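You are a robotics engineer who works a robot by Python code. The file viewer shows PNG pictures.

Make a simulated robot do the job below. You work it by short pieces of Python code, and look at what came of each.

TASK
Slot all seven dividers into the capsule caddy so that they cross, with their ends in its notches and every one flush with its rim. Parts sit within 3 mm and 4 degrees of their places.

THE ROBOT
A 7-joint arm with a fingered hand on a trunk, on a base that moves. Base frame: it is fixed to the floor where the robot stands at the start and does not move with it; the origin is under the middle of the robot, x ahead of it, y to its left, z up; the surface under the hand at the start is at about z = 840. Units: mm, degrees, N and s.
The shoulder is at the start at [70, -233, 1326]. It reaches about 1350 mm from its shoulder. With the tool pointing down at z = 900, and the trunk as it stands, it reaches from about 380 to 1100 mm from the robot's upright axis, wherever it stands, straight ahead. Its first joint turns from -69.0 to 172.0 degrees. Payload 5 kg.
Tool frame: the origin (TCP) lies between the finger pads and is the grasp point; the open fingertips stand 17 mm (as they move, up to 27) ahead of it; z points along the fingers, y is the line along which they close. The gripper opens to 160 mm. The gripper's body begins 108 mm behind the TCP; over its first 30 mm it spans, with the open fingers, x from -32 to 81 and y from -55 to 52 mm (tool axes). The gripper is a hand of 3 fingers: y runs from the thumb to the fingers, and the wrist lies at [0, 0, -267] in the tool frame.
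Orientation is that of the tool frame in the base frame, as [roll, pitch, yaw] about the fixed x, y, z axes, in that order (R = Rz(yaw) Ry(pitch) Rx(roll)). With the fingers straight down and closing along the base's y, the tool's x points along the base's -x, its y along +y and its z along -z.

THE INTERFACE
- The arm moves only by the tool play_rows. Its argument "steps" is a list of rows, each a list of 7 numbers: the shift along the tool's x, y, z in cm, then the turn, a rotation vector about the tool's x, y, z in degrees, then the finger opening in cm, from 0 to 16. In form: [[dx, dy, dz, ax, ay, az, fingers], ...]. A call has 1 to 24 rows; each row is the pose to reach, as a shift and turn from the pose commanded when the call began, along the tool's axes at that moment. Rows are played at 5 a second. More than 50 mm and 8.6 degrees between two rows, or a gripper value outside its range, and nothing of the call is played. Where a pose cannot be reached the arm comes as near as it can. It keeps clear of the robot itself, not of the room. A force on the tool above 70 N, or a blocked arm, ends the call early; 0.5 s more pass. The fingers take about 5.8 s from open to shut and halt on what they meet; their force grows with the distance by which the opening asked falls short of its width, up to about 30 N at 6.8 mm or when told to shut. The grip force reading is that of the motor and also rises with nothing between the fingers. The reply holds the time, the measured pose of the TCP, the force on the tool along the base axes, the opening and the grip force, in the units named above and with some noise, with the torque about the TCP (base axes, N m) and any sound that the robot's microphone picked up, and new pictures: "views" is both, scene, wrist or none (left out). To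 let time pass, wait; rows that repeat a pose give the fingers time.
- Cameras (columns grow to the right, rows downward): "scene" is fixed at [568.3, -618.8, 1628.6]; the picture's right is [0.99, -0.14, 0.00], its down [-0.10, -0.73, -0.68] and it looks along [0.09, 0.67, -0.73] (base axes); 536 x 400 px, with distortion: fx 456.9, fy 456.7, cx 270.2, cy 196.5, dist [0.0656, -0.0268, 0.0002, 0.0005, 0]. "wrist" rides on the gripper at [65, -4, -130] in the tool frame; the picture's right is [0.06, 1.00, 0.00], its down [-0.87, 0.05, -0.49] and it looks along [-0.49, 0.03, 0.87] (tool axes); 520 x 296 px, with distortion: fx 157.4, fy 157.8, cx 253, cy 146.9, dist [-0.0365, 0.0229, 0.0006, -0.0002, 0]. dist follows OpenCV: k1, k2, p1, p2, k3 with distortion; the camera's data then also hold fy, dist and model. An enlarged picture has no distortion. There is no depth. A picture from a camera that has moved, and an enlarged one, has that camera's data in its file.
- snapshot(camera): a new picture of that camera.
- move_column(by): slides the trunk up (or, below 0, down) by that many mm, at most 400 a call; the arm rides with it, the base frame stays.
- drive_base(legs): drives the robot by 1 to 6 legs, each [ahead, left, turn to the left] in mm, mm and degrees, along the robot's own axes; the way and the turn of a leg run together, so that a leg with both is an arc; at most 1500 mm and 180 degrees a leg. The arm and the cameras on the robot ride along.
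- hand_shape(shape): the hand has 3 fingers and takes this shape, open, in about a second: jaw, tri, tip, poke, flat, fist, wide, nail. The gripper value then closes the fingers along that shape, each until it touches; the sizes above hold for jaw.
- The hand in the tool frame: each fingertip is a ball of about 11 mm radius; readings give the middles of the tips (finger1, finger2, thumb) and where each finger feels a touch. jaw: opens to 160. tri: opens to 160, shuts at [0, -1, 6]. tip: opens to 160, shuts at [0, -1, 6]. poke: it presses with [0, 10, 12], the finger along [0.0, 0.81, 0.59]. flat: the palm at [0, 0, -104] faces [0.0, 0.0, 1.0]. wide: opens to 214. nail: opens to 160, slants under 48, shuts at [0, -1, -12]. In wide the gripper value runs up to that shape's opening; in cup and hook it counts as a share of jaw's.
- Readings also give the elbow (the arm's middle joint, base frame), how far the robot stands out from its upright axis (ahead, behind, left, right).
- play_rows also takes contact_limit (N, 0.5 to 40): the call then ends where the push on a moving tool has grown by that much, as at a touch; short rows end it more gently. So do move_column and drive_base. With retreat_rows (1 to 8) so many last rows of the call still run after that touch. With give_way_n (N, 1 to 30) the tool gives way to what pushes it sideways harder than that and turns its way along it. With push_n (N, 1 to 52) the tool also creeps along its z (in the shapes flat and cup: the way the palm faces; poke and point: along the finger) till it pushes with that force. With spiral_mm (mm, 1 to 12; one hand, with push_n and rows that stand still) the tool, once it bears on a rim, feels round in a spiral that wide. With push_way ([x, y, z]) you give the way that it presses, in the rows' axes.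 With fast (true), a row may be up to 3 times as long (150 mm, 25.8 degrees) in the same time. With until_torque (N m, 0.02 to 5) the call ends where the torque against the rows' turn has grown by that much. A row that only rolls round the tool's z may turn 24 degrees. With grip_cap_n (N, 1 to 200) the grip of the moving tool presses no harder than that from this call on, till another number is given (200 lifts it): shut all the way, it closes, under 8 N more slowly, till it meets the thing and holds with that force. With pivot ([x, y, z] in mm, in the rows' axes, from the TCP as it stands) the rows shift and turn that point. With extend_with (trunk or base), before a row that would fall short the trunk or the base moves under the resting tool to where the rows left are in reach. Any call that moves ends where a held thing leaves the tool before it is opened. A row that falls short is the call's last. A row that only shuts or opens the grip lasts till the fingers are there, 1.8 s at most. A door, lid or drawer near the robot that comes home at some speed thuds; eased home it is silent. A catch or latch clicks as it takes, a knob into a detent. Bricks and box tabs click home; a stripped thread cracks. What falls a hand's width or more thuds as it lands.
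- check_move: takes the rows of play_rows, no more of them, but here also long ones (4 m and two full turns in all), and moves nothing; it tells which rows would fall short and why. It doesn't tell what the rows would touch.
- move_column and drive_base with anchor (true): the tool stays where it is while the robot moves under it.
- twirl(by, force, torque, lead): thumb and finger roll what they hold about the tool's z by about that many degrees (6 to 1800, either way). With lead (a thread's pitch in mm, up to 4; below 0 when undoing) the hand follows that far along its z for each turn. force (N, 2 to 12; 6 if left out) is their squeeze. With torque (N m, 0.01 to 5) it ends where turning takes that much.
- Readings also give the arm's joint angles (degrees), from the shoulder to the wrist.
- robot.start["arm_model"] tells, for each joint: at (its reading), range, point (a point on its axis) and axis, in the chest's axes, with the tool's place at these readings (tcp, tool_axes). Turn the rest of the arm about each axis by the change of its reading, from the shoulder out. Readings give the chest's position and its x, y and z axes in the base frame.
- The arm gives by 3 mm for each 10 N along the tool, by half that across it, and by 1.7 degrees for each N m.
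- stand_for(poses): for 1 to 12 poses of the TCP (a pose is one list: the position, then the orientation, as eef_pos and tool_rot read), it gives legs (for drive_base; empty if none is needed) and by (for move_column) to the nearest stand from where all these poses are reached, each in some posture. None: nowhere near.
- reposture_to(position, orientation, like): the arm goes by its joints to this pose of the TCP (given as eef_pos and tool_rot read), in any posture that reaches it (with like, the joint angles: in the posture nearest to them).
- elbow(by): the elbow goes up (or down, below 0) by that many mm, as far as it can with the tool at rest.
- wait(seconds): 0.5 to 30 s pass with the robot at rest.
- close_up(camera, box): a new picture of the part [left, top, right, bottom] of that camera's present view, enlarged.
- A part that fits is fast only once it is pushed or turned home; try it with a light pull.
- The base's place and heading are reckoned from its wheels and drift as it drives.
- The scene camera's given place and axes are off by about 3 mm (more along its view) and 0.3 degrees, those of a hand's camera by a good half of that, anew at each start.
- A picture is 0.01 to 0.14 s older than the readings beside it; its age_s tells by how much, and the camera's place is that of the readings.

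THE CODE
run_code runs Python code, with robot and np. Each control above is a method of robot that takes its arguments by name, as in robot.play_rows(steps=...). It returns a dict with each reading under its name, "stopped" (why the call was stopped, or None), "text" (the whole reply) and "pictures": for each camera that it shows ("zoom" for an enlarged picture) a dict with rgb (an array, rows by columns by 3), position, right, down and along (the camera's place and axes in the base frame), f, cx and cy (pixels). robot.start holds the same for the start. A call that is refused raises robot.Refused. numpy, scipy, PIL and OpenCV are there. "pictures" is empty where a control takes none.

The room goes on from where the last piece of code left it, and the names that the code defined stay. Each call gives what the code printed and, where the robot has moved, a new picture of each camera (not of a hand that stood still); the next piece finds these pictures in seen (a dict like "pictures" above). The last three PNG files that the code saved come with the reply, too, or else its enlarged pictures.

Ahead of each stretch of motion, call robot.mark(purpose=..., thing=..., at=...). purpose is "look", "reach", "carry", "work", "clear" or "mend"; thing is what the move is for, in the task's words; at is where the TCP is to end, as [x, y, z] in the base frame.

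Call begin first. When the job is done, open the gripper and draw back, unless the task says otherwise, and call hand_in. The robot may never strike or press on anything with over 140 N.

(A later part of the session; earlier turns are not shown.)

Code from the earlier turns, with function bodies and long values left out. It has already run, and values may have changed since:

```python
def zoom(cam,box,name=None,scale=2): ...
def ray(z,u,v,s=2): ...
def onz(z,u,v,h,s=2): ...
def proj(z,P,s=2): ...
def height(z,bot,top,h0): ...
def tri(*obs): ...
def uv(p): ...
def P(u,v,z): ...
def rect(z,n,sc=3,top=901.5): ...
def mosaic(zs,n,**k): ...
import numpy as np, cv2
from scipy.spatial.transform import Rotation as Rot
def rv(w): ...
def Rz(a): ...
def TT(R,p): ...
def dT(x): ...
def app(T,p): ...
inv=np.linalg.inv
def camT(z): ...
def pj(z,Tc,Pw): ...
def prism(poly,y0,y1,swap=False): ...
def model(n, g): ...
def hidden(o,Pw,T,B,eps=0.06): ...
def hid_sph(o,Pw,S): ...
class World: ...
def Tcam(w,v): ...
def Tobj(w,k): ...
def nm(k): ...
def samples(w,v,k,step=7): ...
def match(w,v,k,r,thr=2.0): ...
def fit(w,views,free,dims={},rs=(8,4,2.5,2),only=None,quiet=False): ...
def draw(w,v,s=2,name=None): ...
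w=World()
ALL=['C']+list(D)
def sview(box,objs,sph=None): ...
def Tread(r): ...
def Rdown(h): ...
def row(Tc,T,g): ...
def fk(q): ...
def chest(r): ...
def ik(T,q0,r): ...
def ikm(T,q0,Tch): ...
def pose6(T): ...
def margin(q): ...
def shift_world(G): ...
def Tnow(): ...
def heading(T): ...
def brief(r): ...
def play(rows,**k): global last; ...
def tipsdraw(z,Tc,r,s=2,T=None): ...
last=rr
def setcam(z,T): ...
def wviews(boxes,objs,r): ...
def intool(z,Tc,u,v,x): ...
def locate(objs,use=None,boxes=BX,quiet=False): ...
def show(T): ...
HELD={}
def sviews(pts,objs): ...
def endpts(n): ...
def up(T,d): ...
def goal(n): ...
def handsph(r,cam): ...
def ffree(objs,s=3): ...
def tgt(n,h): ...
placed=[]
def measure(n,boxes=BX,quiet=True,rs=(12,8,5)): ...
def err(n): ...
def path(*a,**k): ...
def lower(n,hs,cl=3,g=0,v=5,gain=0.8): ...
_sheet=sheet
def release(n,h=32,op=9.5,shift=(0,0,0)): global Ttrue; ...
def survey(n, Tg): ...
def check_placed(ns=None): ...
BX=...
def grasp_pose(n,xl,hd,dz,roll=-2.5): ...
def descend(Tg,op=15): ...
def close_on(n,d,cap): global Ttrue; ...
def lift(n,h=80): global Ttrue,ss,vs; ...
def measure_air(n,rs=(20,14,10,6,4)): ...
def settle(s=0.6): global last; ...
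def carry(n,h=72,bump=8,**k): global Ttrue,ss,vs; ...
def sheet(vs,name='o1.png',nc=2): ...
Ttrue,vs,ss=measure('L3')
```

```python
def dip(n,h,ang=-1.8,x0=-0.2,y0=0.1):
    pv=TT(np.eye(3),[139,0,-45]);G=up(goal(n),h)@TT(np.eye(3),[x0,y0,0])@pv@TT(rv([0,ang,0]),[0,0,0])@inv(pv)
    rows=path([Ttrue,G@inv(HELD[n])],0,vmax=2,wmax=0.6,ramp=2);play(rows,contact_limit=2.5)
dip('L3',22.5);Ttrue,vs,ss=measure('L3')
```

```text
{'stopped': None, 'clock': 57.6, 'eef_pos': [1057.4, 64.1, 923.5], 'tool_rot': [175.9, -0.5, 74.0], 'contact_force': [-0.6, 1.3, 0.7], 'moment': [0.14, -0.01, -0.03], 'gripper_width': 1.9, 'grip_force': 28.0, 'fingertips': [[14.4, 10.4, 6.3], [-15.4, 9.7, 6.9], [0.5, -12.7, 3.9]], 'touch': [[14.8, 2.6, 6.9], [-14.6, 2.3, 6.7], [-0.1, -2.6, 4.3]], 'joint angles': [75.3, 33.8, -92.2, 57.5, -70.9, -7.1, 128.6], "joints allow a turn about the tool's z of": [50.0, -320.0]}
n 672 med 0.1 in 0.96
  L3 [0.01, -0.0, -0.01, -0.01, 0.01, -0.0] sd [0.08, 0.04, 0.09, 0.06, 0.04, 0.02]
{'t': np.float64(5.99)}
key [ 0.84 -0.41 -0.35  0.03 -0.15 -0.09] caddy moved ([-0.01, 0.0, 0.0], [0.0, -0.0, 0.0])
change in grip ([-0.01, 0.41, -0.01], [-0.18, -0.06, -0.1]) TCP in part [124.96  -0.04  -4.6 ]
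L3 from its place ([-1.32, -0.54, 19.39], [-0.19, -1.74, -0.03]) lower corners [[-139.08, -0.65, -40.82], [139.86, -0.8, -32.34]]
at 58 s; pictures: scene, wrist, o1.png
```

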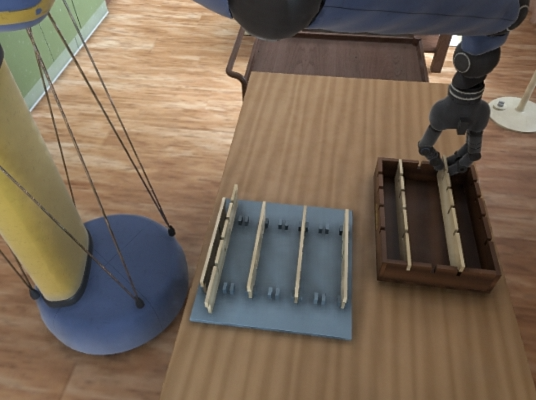

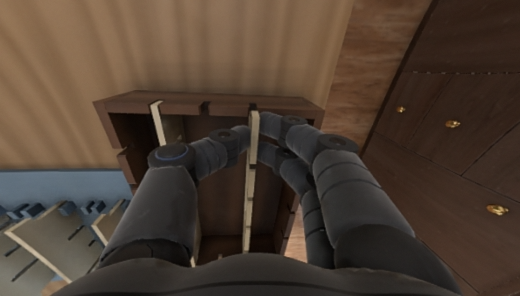

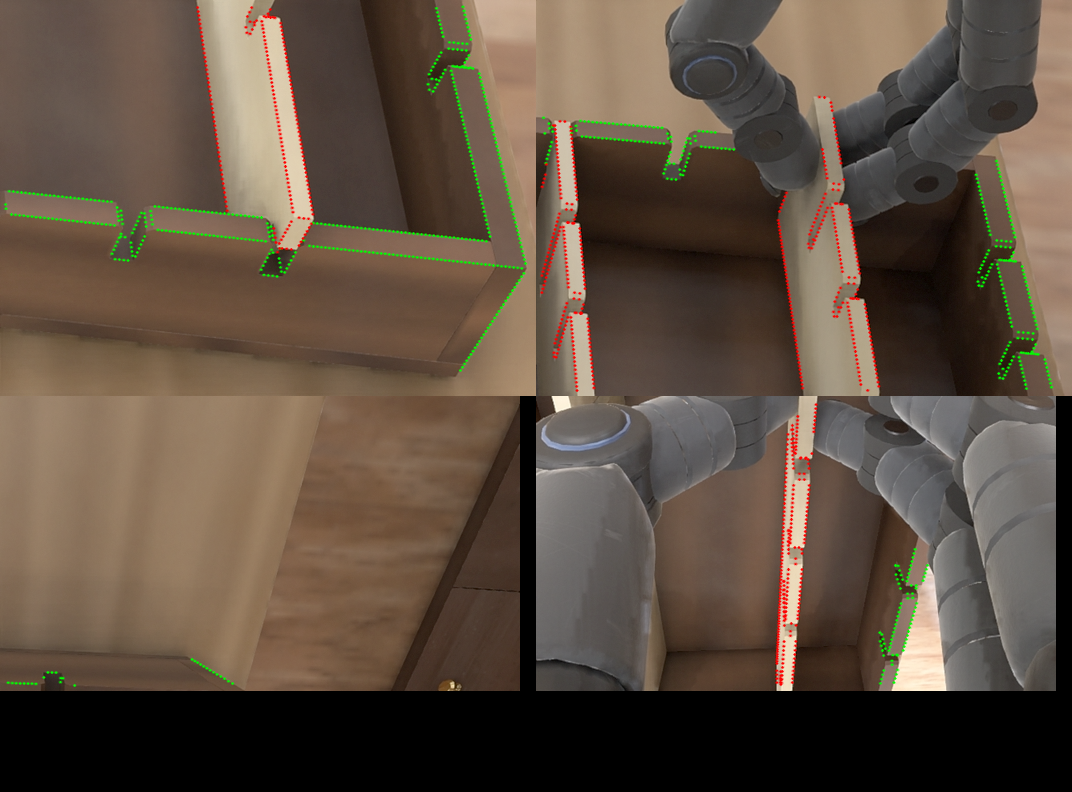

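```python
play([[0,-0.05,0,0,0,0,0.85]]*3)
placed.append('L3');H3=HELD.pop('L3');w.T['L3']=goal('L3')
sc=check_placed();_sheet([sc[0],sc[1],sc[4],sc[5]])
```

```text
{'stopped': None, 'clock': 59.1, 'eef_pos': [1056.6, 63.0, 922.8], 'tool_rot': [175.9, -0.4, 74.0], 'contact_force': [-1.0, 0.4, 1.7], 'mean force': [-0.56, 0.22, 1.79], 'moment': [0.03, -0.02, 0.01], 'gripper_width': 8.6, 'grip_force': 0.1, 'fingertips': [[15.1, 13.6, 5.0], [-15.1, 13.5, 6.3], [0.1, -14.3, 4.1]], 'touch': [[18.8, 10.0, 16.8], None, None], 'joint angles': [75.3, 33.8, -92.3, 57.5, -70.9, -7.2, 128.6], "joints allow a turn about the tool's z of": [50.0, -320.0]}
L2 from its place ([-0.72, 0.27, 0.17], [-0.01, 0.04, -0.11])
L3 from its place ([-0.5, -0.36, -2.42], [-0.74, -1.49, -0.37])
caddy ([0.01, -0.01, 0.01], [0.0, -0.01, -0.0])
at 59 s; pictures: scene, wrist, o1.png
```

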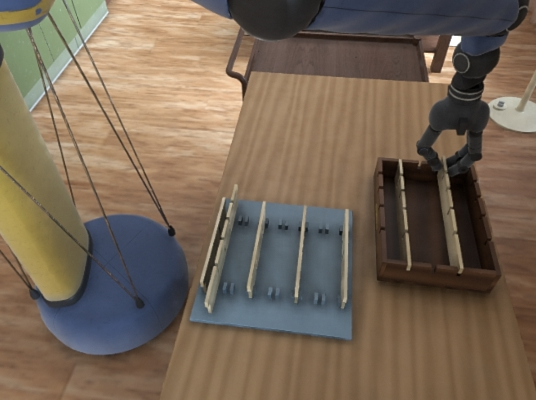

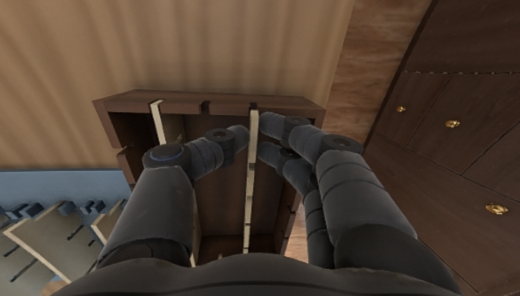

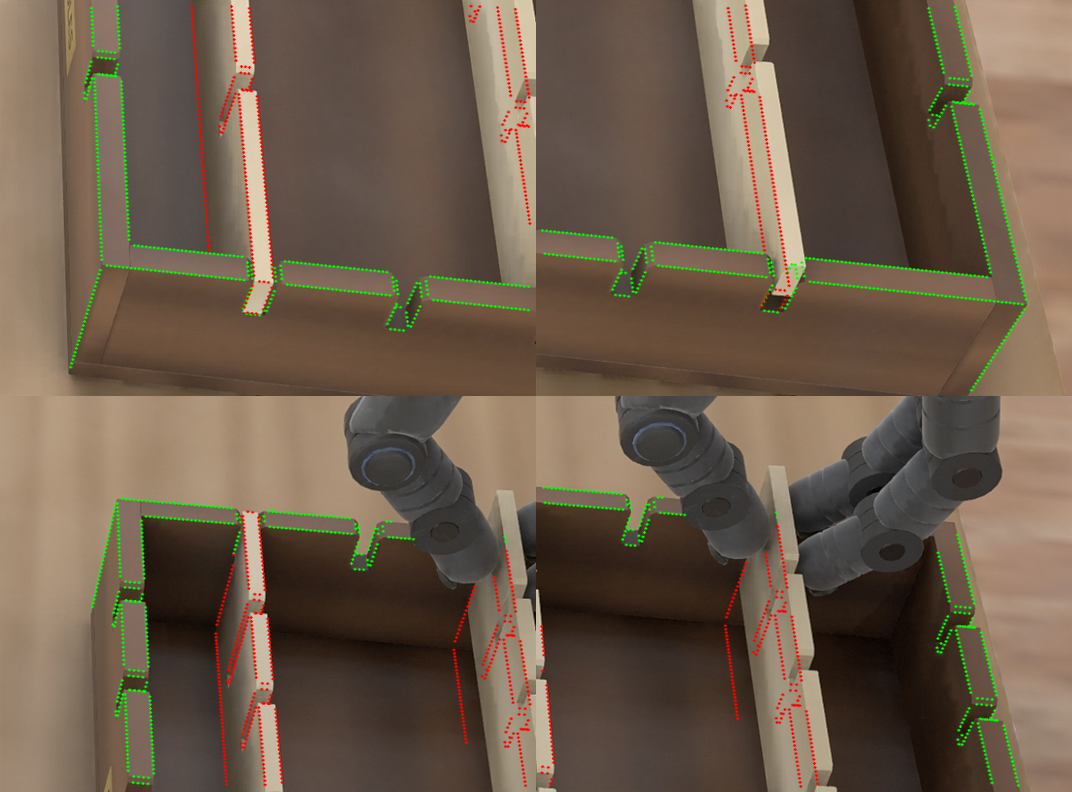

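```python
placed.remove('L3')
w.T['L3']=goal('L3')@dT(np.array([-1.8,0,14.5,0,-2.8,0]))
fit(w,sc,{'L3':[3,2]},rs=(16,12,8,5,3,2),only=['L3']);err('L3')
vs,Ttrue=locate(ALL,['C','L2'],BX)
fit(w,sc+vs,{'L3':[2,1]},rs=(5,3,2),only=['L3']);err('L3')
d=inv(goal('L3'))@w.T['L3'];print('tab bottoms',app(d,[[-148,0,-17.6],[148,0,-17.6]]),'tips',app(inv(w.T['L3'])@Ttrue,last['fingertips']))
_sheet([sc[1],sc[5],vs[5],vs[2]]);zoom('wrist',[210,85,300,140],'h2.png');
```

```text
n 678 med 0.09 in 0.99
  L3 [0.18, 0.54, 1.31, -2.77, 0.07, 0.1] sd [1.13, 0.52, 1.36, 0.06, 0.13, 0.05]
L3 from its place ([-1.68, 0.54, 15.82], [-2.78, -2.73, 0.03]) lower corners [[-138.39, -2.4, -46.69], [140.36, -1.94, -33.41]]
n 497 med 0.16 in 0.92
  k22 [0.48, -0.69, -0.71, 0.06, -0.05, -0.09] sd [0.16, 0.15, 0.07, 0.05, 0.04, 0.03]
n 949 med 0.12 in 0.95
  L3 [-0.03, -0.01, 0.04, 0.04, 0.03, -0.02] sd [0.06, 0.03, 0.07, 0.05, 0.05, 0.01]
L3 from its place ([-1.71, 0.54, 15.86], [-2.73, -2.7, 0.01]) lower corners [[-138.45, -2.32, -46.59], [140.3, -1.95, -33.44]]
tab bottoms [[-148.72   -0.5    -8.68]
 [ 146.95   -0.11    5.28]] tips [[139.5  -14.3   -9.03]
 [109.28 -14.14  -9.14]
 [124.61  13.65  -8.16]]
at 59 s; pictures: o1.png, h2.png
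```

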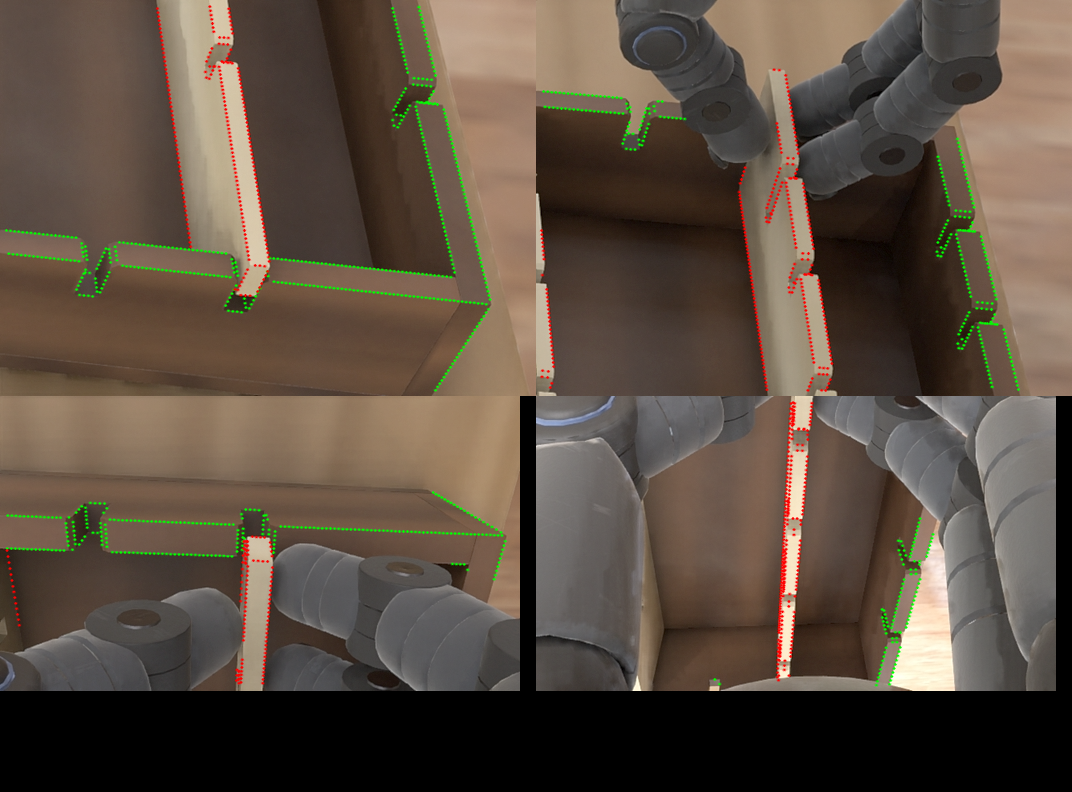

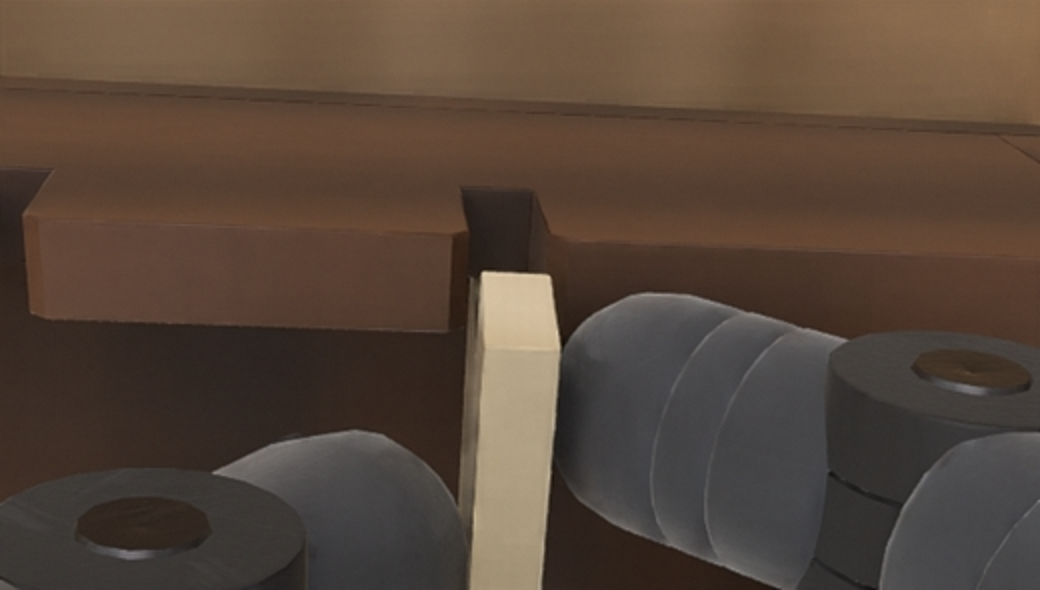

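```python
play([[0,0,-0.1,0,0,0,1.3]]*3)
sc=sviews(list(app(w.T['C'],[[x,y,-10] for y in(-110,0,110) for x in (-50,50)])),ALL)
_sheet([sc[1],sc[5]])
```

```text
{'stopped': None, 'clock': 60.2, 'eef_pos': [1055.6, 64.7, 923.6], 'tool_rot': [175.9, -0.4, 74.0], 'contact_force': [0.2, -0.2, 1.4], 'mean force': [-0.36, 0.03, 0.91], 'moment': [0.0, -0.02, 0.02], 'gripper_width': 11.6, 'grip_force': 0.0, 'fingertips': [[14.9, 17.9, 7.0], [-15.3, 16.2, 6.3], [-0.3, -17.0, 4.2]], 'touch': [[19.6, 16.1, 18.9], None, None], 'joint angles': [75.4, 33.9, -92.2, 57.9, -71.0, -7.4, 128.8], "joints allow a turn about the tool's z of": [50.0, -320.0]}
at 60 s; pictures: scene, wrist, o1.png
```

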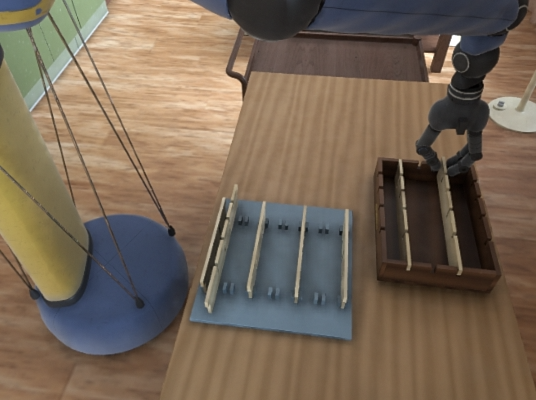

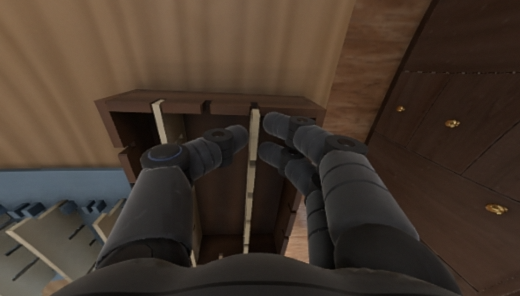

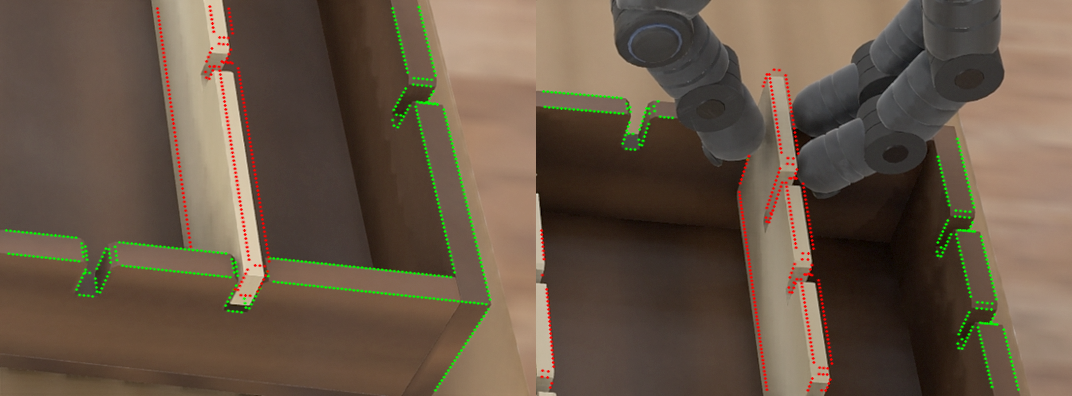

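```python
w.T['L3']=up(w.T['L3'],-4)
fit(w,sc,{'L3':[3,2]},rs=(12,8,5,3,2),only=['L3'],quiet=True)
vs,Ttrue=locate(ALL,['C','L2'],BX)
fit(w,sc+vs,{'L3':[2,1]},rs=(5,3,2),only=['L3']);err('L3')
d=inv(goal('L3'))@w.T['L3'];print('tab bottoms',app(d,[[-148,0,-17.6],[148,0,-17.6]]),'tips',app(inv(w.T['L3'])@Ttrue,last['fingertips']))
_sheet([sc[1],sc[5],vs[5],vs[2]]);zoom('wrist',[210,85,300,140],'h2.png');
```

```text
n 493 med 0.15 in 0.92
  k23 [0.85, 0.61, -0.12, 0.04, -0.04, -0.07] sd [0.16, 0.15, 0.08, 0.05, 0.04, 0.03]
n 1009 med 0.11 in 0.95
  L3 [0.56, -0.25, -0.7, 0.06, -0.05, 0.01] sd [0.06, 0.03, 0.08, 0.04, 0.04, 0.01]
L3 from its place ([-2.03, 0.49, 11.74], [-2.33, -3.08, -0.1]) lower corners [[-138.36, -1.7, -51.62], [140.3, -1.87, -36.65]]
tab bottoms [[-148.87   -0.13  -13.77]
 [ 146.7    -0.31    2.12]] tips [[139.67 -17.64  -6.58]
 [109.53 -15.88  -4.53]
 [124.62  17.35  -4.11]]
at 60 s; pictures: o1.png, h2.png
```

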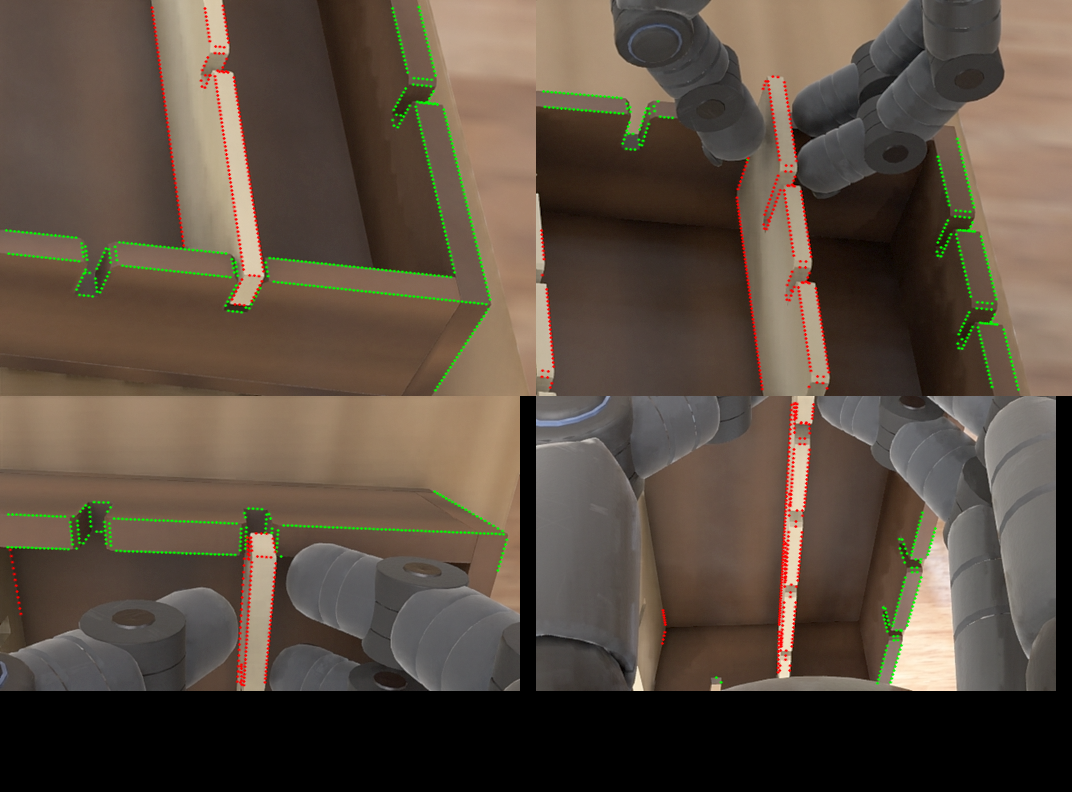

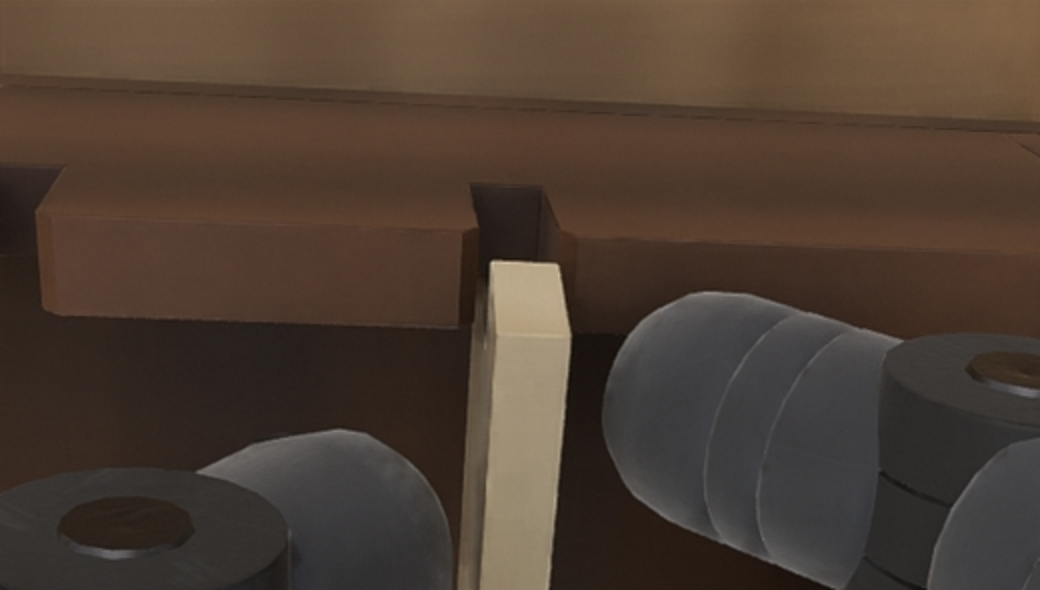

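```python
Tg=w.T['L3']@TT(Rdown(0)@rv([-2.5,0,0]),[110,0,-1.5])
print(show(inv(Ttrue)@Tg))
robot.mark(purpose='mend',thing='second long divider, wedged high',at=[float(a) for a in Tg[:3,3]])
Tm=TT(Tg[:3,:3],[*Tg[:2,3],Ttrue[2,3]+1])
rows=path([Ttrue,Tm,Tg],13,vmax=5,wmax=1,ramp=2);play(rows+[rows[-1][:6]+[0.0]]*3,grip_cap_n=15)
HELD['L3']=inv(Tg)@w.T['L3']
Ttrue,vs,ss=measure('L3')
```

```text
([-15.0, 0.42, 2.78], [-0.8, 2.66, 0.02])
{'stopped': None, 'clock': 62.7, 'eef_pos': [1053.4, 48.3, 919.1], 'tool_rot': [175.2, -3.0, 74.0], 'contact_force': [0.6, 0.1, 0.5], 'mean force': [0.33, 0.16, 0.02], 'moment': [-0.04, 0.01, 0.04], 'gripper_width': 1.9, 'grip_force': 15.1, 'fingertips': [[15.6, 11.4, 6.6], [-16.1, 11.3, 6.3], [-0.1, -12.3, 4.7]], 'touch': [[15.2, 3.3, 6.0], [-15.1, 3.1, 6.2], [0.3, -2.9, 4.4]], 'joint angles': [74.8, 36.4, -92.1, 59.6, -68.4, -5.8, 127.9], "joints allow a turn about the tool's z of": [50.0, -320.0]}
n 682 med 0.1 in 0.96
  L3 [-0.0, -0.0, -0.02, -0.01, -0.0, 0.0] sd [0.07, 0.03, 0.08, 0.06, 0.05, 0.02]
{'t': np.float64(5.99)}
key [-0.15 -0.59 -1.77 -0.04 -0.04 -0.14] caddy moved ([0.01, 0.03, 0.0], [-0.0, -0.0, -0.0])
change in grip ([-0.12, -0.2, 0.57], [0.91, -0.14, 0.07]) TCP in part [110.11   0.04  -2.34]
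L3 from its place ([-2.07, -0.02, 11.84], [-1.3, -3.08, -0.13]) lower corners [[-138.4, -1.06, -51.56], [140.26, -1.51, -36.56]]
at 63 s; pictures: scene, wrist, o1.png
```

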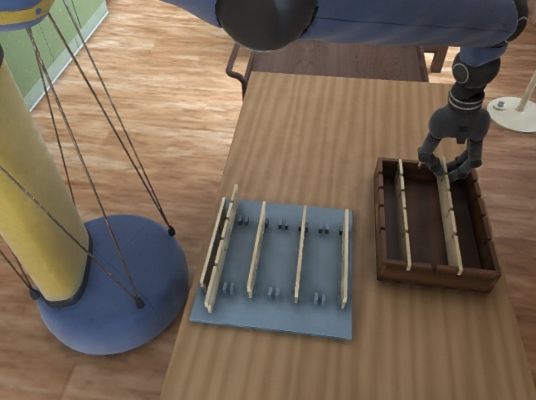

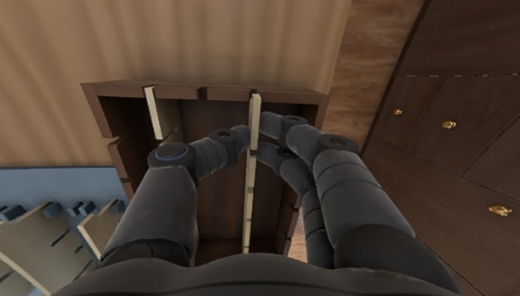

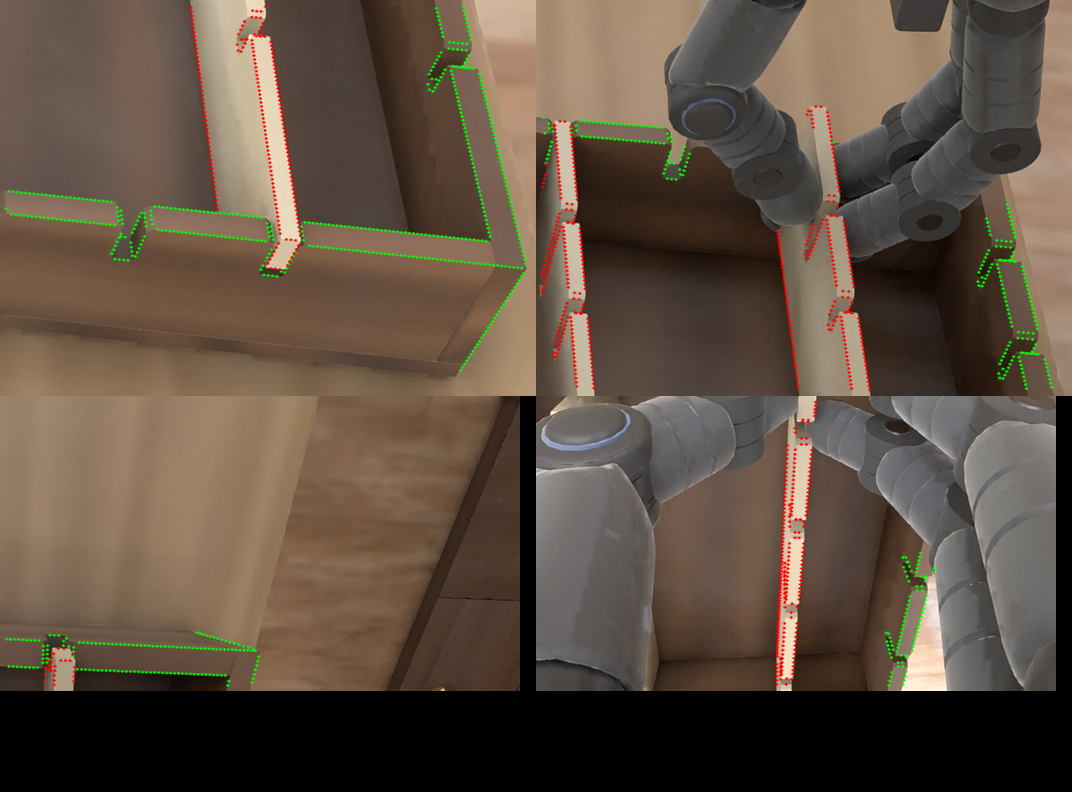

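```python
def tg(n,h,x=0,y=0): return goal(n)@TT(np.eye(3),[x,y,h])@inv(HELD[n])
robot.mark(purpose='mend',thing='second long divider, pressed home',at=[float(a) for a in tg('L3',0)[:3,3]])
rows=path([Ttrue,tg('L3',4,-0.4),tg('L3',0,-0.4)],0,vmax=3,wmax=0.7,ramp=2);play(rows,contact_limit=8)
HELD['L3']=HELD['L3'];Ttrue,vs,ss=measure('L3')
```

```text
{'stopped': None, 'clock': 64.6, 'eef_pos': [1052.7, 51.2, 902.1], 'tool_rot': [176.3, -0.2, 74.2], 'contact_force': [-0.1, 1.3, -0.1], 'moment': [-0.11, 0.01, 0.01], 'gripper_width': 2.0, 'grip_force': 15.3, 'fingertips': [[15.6, 11.4, 6.6], [-16.1, 11.3, 6.3], [-0.1, -12.3, 4.7]], 'touch': [[15.0, 3.3, 6.1], [-15.6, 2.7, 6.0], [0.0, -2.9, 4.9]], 'joint angles': [74.5, 33.7, -93.4, 56.0, -69.6, -6.5, 127.2], "joints allow a turn about the tool's z of": [50.0, -320.0]}
n 657 med 0.09 in 0.97
  L3 [-0.0, 0.01, 0.0, -0.02, 0.0, -0.0] sd [0.07, 0.03, 0.07, 0.07, 0.04, 0.02]
{'t': np.float64(6.0)}
key [ 0.58  0.36 -1.17 -0.07 -0.04 -0.06] caddy moved ([-0.0, -0.03, 0.0], [0.0, -0.0, 0.01])
change in grip ([0.04, 0.09, 0.23], [0.41, 0.08, -0.05]) TCP in part [110.08   0.02  -2.42]
L3 from its place ([-0.53, 0.41, 0.46], [0.19, -0.18, -0.02]) lower corners [[-139.88, 0.65, -55.99], [139.18, 0.53, -55.1]]
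at 65 s; pictures: scene, wrist, o1.png
```

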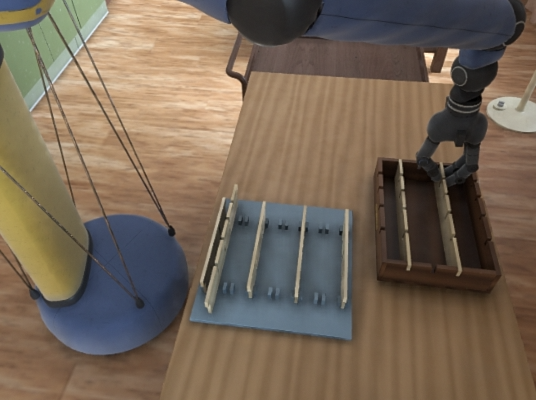

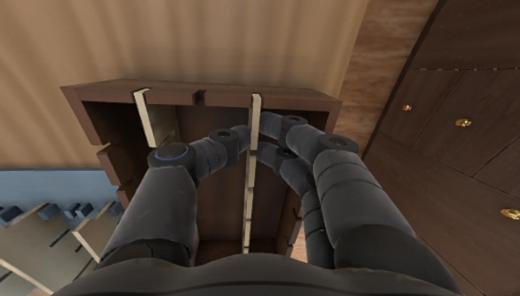

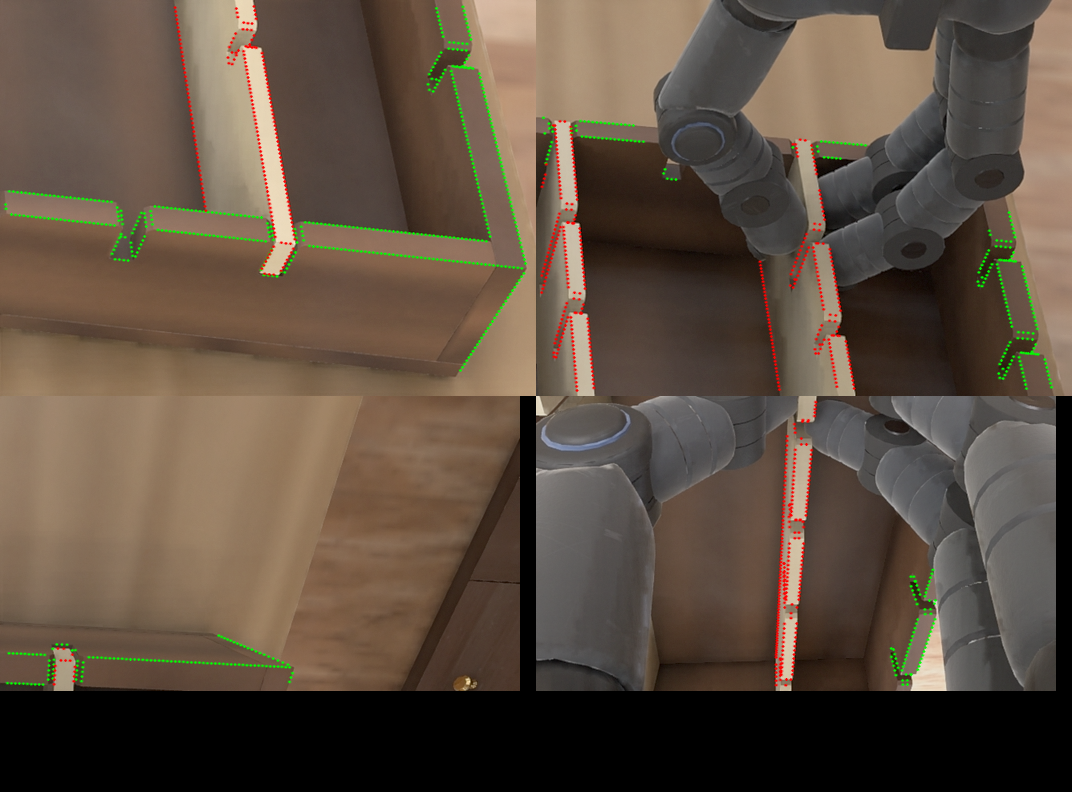

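```python
release('L3',op=13)
ov=w.g['LL']/2-app(inv(w.T['L1'])@w.T['S1'],[w.g['LS']/2,0,0])[0];print('overhang',ov)
Tg=grasp_pose('L1',w.g['LL']/2-(ov-13),74,-1.5)
def go_above(Tg,thing,h=32,bump=25,op=16,**k):
    robot.mark(purpose='reach',thing=thing,at=[float(a) for a in Tg[:3,3]])
    Th=up(Tg,h);hm=(heading(Th)+heading(Ttrue))/2
    Tm=TT(Rdown(hm)@rv([-2.5,0,0]),(Th[:3,3]+Ttrue[:3,3])/2+[0,0,bump])
    rows=path([Ttrue,Tm,Th],op,**{**dict(vmax=35,smooth=1.5,ramp=5),**k});print(len(rows));ck=robot.check_move(steps=rows);print(ck['text'])
    assert 'every row' in ck['text']
    play(rows);settle()
go_above(Tg,'third long divider, by its free end')
sc=check_placed()
Ttrue,vs,ss=survey('L1',Tg);print('to go',show(inv(Ttrue)@Tg))
```

```text
{'stopped': None, 'clock': 67.1, 'eef_pos': [1054.0, 51.5, 933.6], 'tool_rot': [176.6, -0.3, 74.1], 'contact_force': [0.3, 0.0, 0.4], 'moment': [-0.01, 0.01, -0.02], 'gripper_width': 15.5, 'grip_force': 0.0, 'fingertips': [[15.1, 18.2, 6.5], [-14.8, 17.4, 6.7], [-0.3, -19.3, 4.9]], 'joint angles': [76.0, 34.6, -92.3, 57.6, -72.2, -6.4, 128.0], "joints allow a turn about the tool's z of": [50.0, -320.0]}
overhang 42.5499675578461
18
every row is in reach
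fingertips at the last pose, as now bent (base frame): [[604.0, 72.0, 927.0], [596.0, 43.0, 927.0], [563.0, 68.0, 928.0]]
{'stopped': None, 'clock': 71.1, 'eef_pos': [582.2, 62.5, 933.2], 'tool_rot': [177.6, 0.1, 74.2], 'contact_force': [-0.6, 0.2, 0.7], 'moment': [0.01, -0.02, 0.02], 'gripper_width': 15.6, 'grip_force': 0.1, 'fingertips': [[14.9, 19.0, 7.2], [-14.9, 19.3, 6.9], [-0.3, -19.3, 4.9]], 'joint angles': [65.4, 68.0, -95.8, 127.6, -71.4, -27.1, 161.4], "joints allow a turn about the tool's z of": [10.0, -330.0]}
settled [582.2, 62.6, 933.3] [177.7, 0.1, 74.3]
L2 from its place ([-0.66, 0.26, 0.12], [0.02, 0.04, -0.11])
L3 from its place ([-0.64, 0.67, 0.08], [0.02, 0.0, -0.0])
caddy ([0.01, -0.02, 0.02], [0.0, -0.01, -0.0])
key [ 0.36  1.   -0.13  0.03 -0.09  0.1 ]
S1 ([-0.02, 0.01, -0.0], [-0.04, 0.0, 0.0])
L1 ([0.07, -0.01, 0.0], [0.06, 0.0, 0.0])
S2 ([-0.03, -0.02, -0.01], [0.03, -0.0, -0.01])
S3 ([-0.52, -0.02, 0.0], [-0.43, 0.0, 0.01])
S4 ([0.53, -0.12, 0.0], [0.12, -0.0, 0.08])
to go ([-0.45, -0.93, 32.4], [-0.23, 0.08, -0.22])
at 72 s; pictures: scene, wrist, o1.png
```

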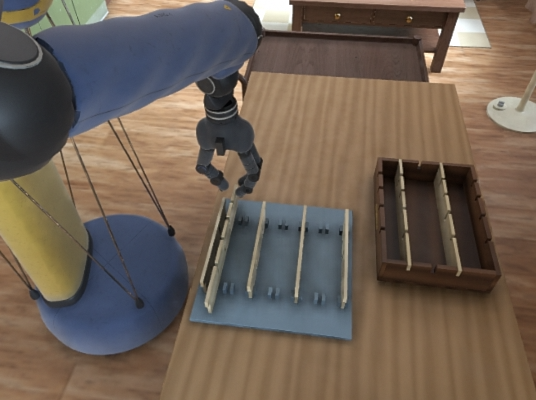

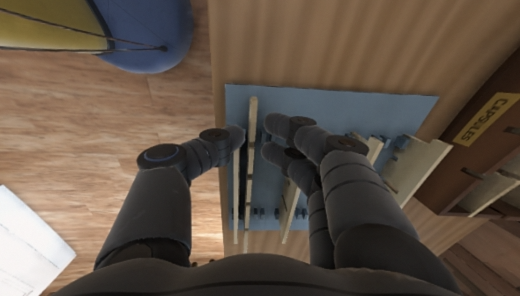

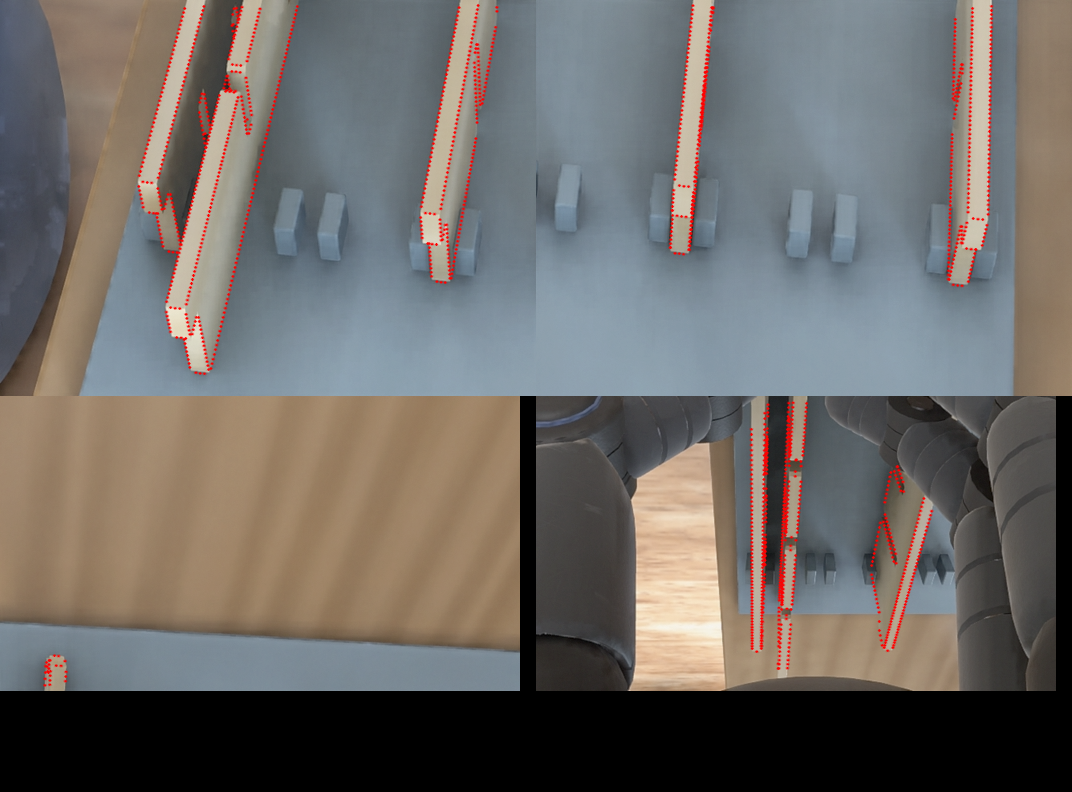

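```python
Tg=grasp_pose('L1',w.g['LL']/2-(ov-13),74,-1.2)
descend(Tg@TT(np.eye(3),[1,0,0]),16)
Ttrue,vs,ss=survey('L1',Tg);print('to go',show(inv(Ttrue)@Tg));_sheet([ss[2],vs[5]])
```

```text
{'stopped': None, 'clock': 73.5, 'eef_pos': [584.5, 61.5, 902.2], 'tool_rot': [177.7, 0.1, 74.3], 'contact_force': [1.0, -0.3, 0.2], 'moment': [0.0, 0.01, -0.01], 'gripper_width': 15.6, 'grip_force': 0.0, 'fingertips': [[14.9, 19.0, 7.2], [-14.9, 19.3, 6.9], [-0.3, -19.3, 4.9]], 'joint angles': [62.7, 67.0, -96.3, 124.8, -68.4, -28.8, 158.7], "joints allow a turn about the tool's z of": [10.0, -330.0]}
key [-0.45  0.16 -0.19 -0.08 -0.16  0.1 ]
S1 ([-0.12, -0.01, 0.0], [-0.08, 0.0, -0.0])
L1 ([0.03, -0.0, -0.0], [0.01, 0.0, -0.0])
S2 ([0.01, -0.0, -0.01], [-0.0, -0.0, 0.0])
S3 ([-0.01, 0.01, -0.0], [-0.01, 0.0, -0.0])
S4 ([-0.02, 0.0, 0.0], [0.0, -0.0, -0.0])
to go ([-0.45, -1.16, 0.68], [-0.29, 0.19, -0.25])
at 74 s; pictures: scene, wrist, o1.png
```

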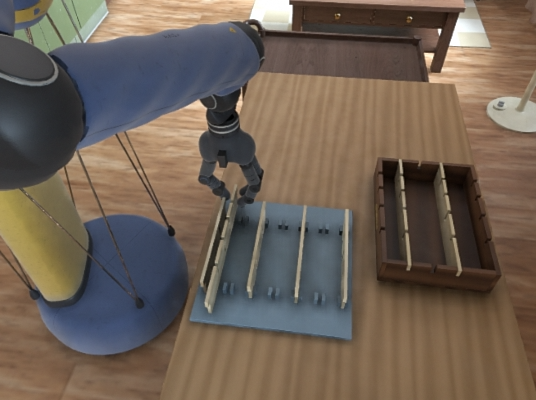

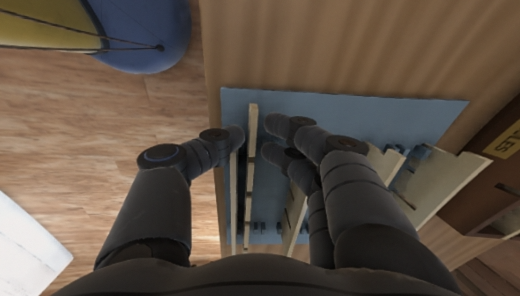

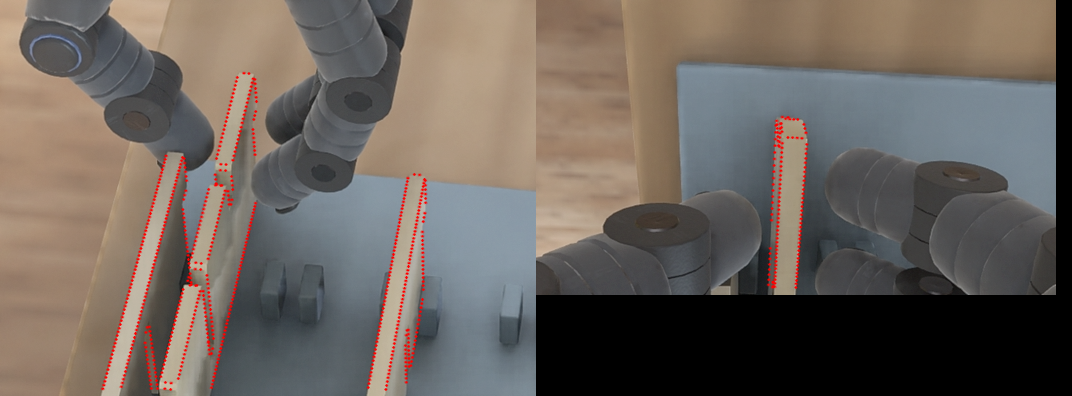

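```python
close_on('L1',(-0.5,-0.9,0.3),28)
assert all(t is not None for t in last['touch'])
rows=path([Ttrue,up(Ttrue,80)],0,vmax=18,ramp=4);ck=robot.check_move(steps=rows);print(ck['text'])
assert 'every row' in ck['text']
lift('L1')
```

```text
{'stopped': None, 'clock': 75.2, 'eef_pos': [583.7, 61.5, 901.5], 'tool_rot': [177.7, 0.1, 74.3], 'contact_force': [-0.7, -0.2, -0.4], 'mean force': [-0.28, 0.05, -0.05], 'moment': [-0.02, 0.02, -0.01], 'gripper_width': 3.2, 'grip_force': 28.7, 'fingertips': [[16.0, 9.4, 5.7], [-15.0, 10.0, 5.2], [-0.6, -12.6, 3.9]], 'touch': [[16.1, 1.6, 4.7], [-14.8, 1.6, 5.1], [-0.3, -4.4, 4.0]], 'joint angles': [62.6, 67.1, -96.3, 125.0, -68.2, -28.9, 158.6], "joints allow a turn about the tool's z of": [10.0, -330.0]}
key [-1.37 -0.06 -0.07 -0.   -0.04  0.13]
S1 ([0.02, 0.02, -0.0], [0.01, 0.0, 0.01])
L1 ([0.15, -0.13, 0.04], [1.43, -0.01, 0.59])
S2 ([-0.0, -0.01, -0.02], [0.01, -0.0, -0.0])
S3 ([0.19, 0.02, -0.02], [-0.02, 0.0, 0.01])
S4 ([-0.14, -0.01, -0.02], [0.02, -0.0, 0.01])
TCP in part [119.29  -0.87  -1.55]
every row is in reach
fingertips at the last pose, as now bent (base frame): [[594.0, 75.0, 975.0], [587.0, 46.0, 976.0], [569.0, 66.0, 976.0]]
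{'stopped': None, 'clock': 77.1, 'eef_pos': [583.2, 63.9, 981.1], 'tool_rot': [177.6, -0.1, 74.1], 'contact_force': [0.3, 0.1, -1.2], 'moment': [0.06, -0.03, 0.01], 'gripper_width': 3.2, 'grip_force': 27.9, 'fingertips': [[16.0, 9.4, 5.7], [-15.0, 10.0, 5.2], [-0.6, -12.6, 3.9]], 'touch': [[14.9, 2.1, 5.2], [-14.4, 2.6, 4.6], [0.2, -3.8, 4.2]], 'joint angles': [69.1, 69.1, -93.9, 131.3, -76.2, -23.5, 165.3], "joints allow a turn about the tool's z of": [0.0, -330.0]}
n 555 med 0.19 in 0.87
  L1 [-0.01, -0.01, 0.01, -0.0, 0.0, -0.01] sd [0.07, 0.03, 0.09, 0.07, 0.06, 0.01]
key [-0.9   0.79  0.36  0.07 -0.01 -0.09] change in grip ([0.05, -0.13, -1.75], [0.08, -1.23, 0.06]) TCP in part [119.21  -0.87  -2.35]
low corners [[ 513.33 -184.53  920.81]
 [ 585.48   84.96  928.  ]]
at 77 s; pictures: scene, wrist, o1.png
```

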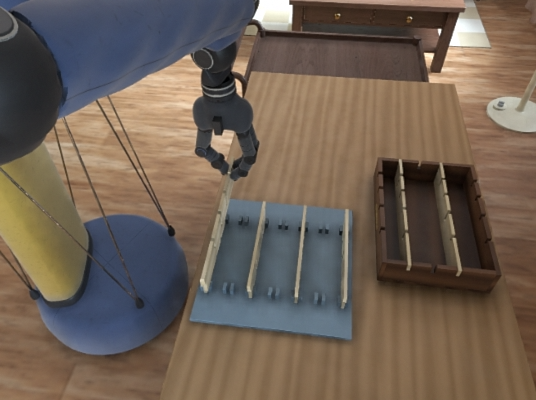

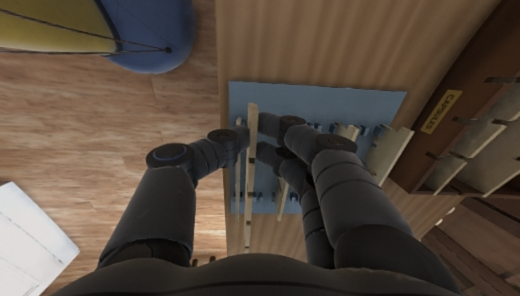

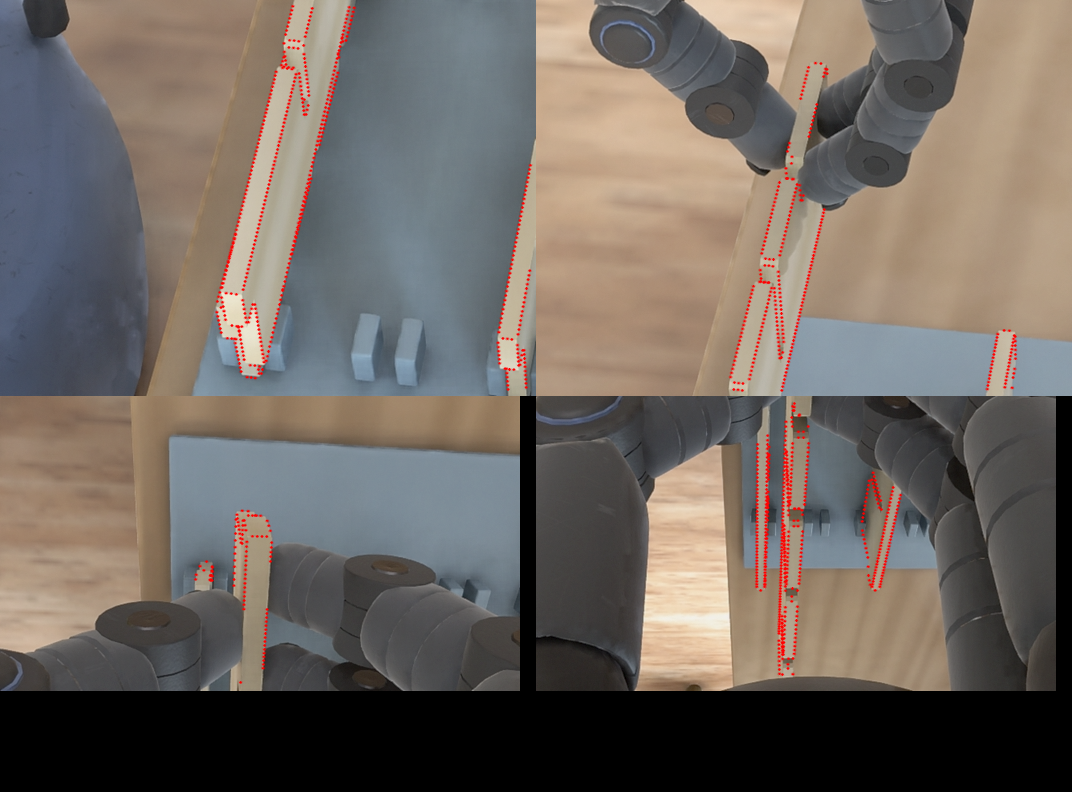

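```python
carry('L1',h=70,vmax=30,ramp=5)
```

```text
19
every row is in reach
fingertips at the last pose, as now bent (base frame): [[1025.0, 86.0, 969.0], [1017.0, 57.0, 969.0], [999.0, 78.0, 969.0]]
{'stopped': None, 'clock': 81.2, 'eef_pos': [1011.0, 72.9, 971.3], 'tool_rot': [176.2, 1.2, 73.6], 'contact_force': [1.1, 0.7, -0.7], 'moment': [0.08, 0.01, -0.04], 'gripper_width': 3.0, 'grip_force': 27.9, 'fingertips': [[16.0, 9.4, 5.7], [-15.0, 10.0, 5.2], [-0.6, -12.6, 3.9]], 'touch': [[14.2, 1.5, 5.2], [-14.7, 1.8, 4.4], [-0.1, -4.5, 3.2]], 'joint angles': [81.6, 38.2, -99.5, 71.5, -72.4, -5.8, 139.5], "joints allow a turn about the tool's z of": [40.0, -330.0]}
settled [1010.8, 72.9, 971.4] [176.0, 1.2, 73.6]
n 774 med 0.14 in 0.93
  L1 [0.04, -0.02, -0.06, -0.01, 0.01, -0.01] sd [0.07, 0.03, 0.07, 0.06, 0.05, 0.02]
{'t': np.float64(5.99)}
key [-0.02 -0.47 -1.42 -0.17 -0.01 -0.09] caddy moved ([0.01, 0.07, -0.0], [-0.0, 0.0, 0.01])
change in grip ([-0.21, -0.08, -0.5], [0.42, -0.17, 0.02]) TCP in part [119.42  -0.83  -2.21]
L1 from its place ([0.23, 1.32, 69.59], [0.42, -0.09, 0.28]) lower corners [[-139.21, 1.04, 13.37], [139.85, 2.4, 13.81]]
at 82 s; pictures: scene, wrist, o1.png
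```

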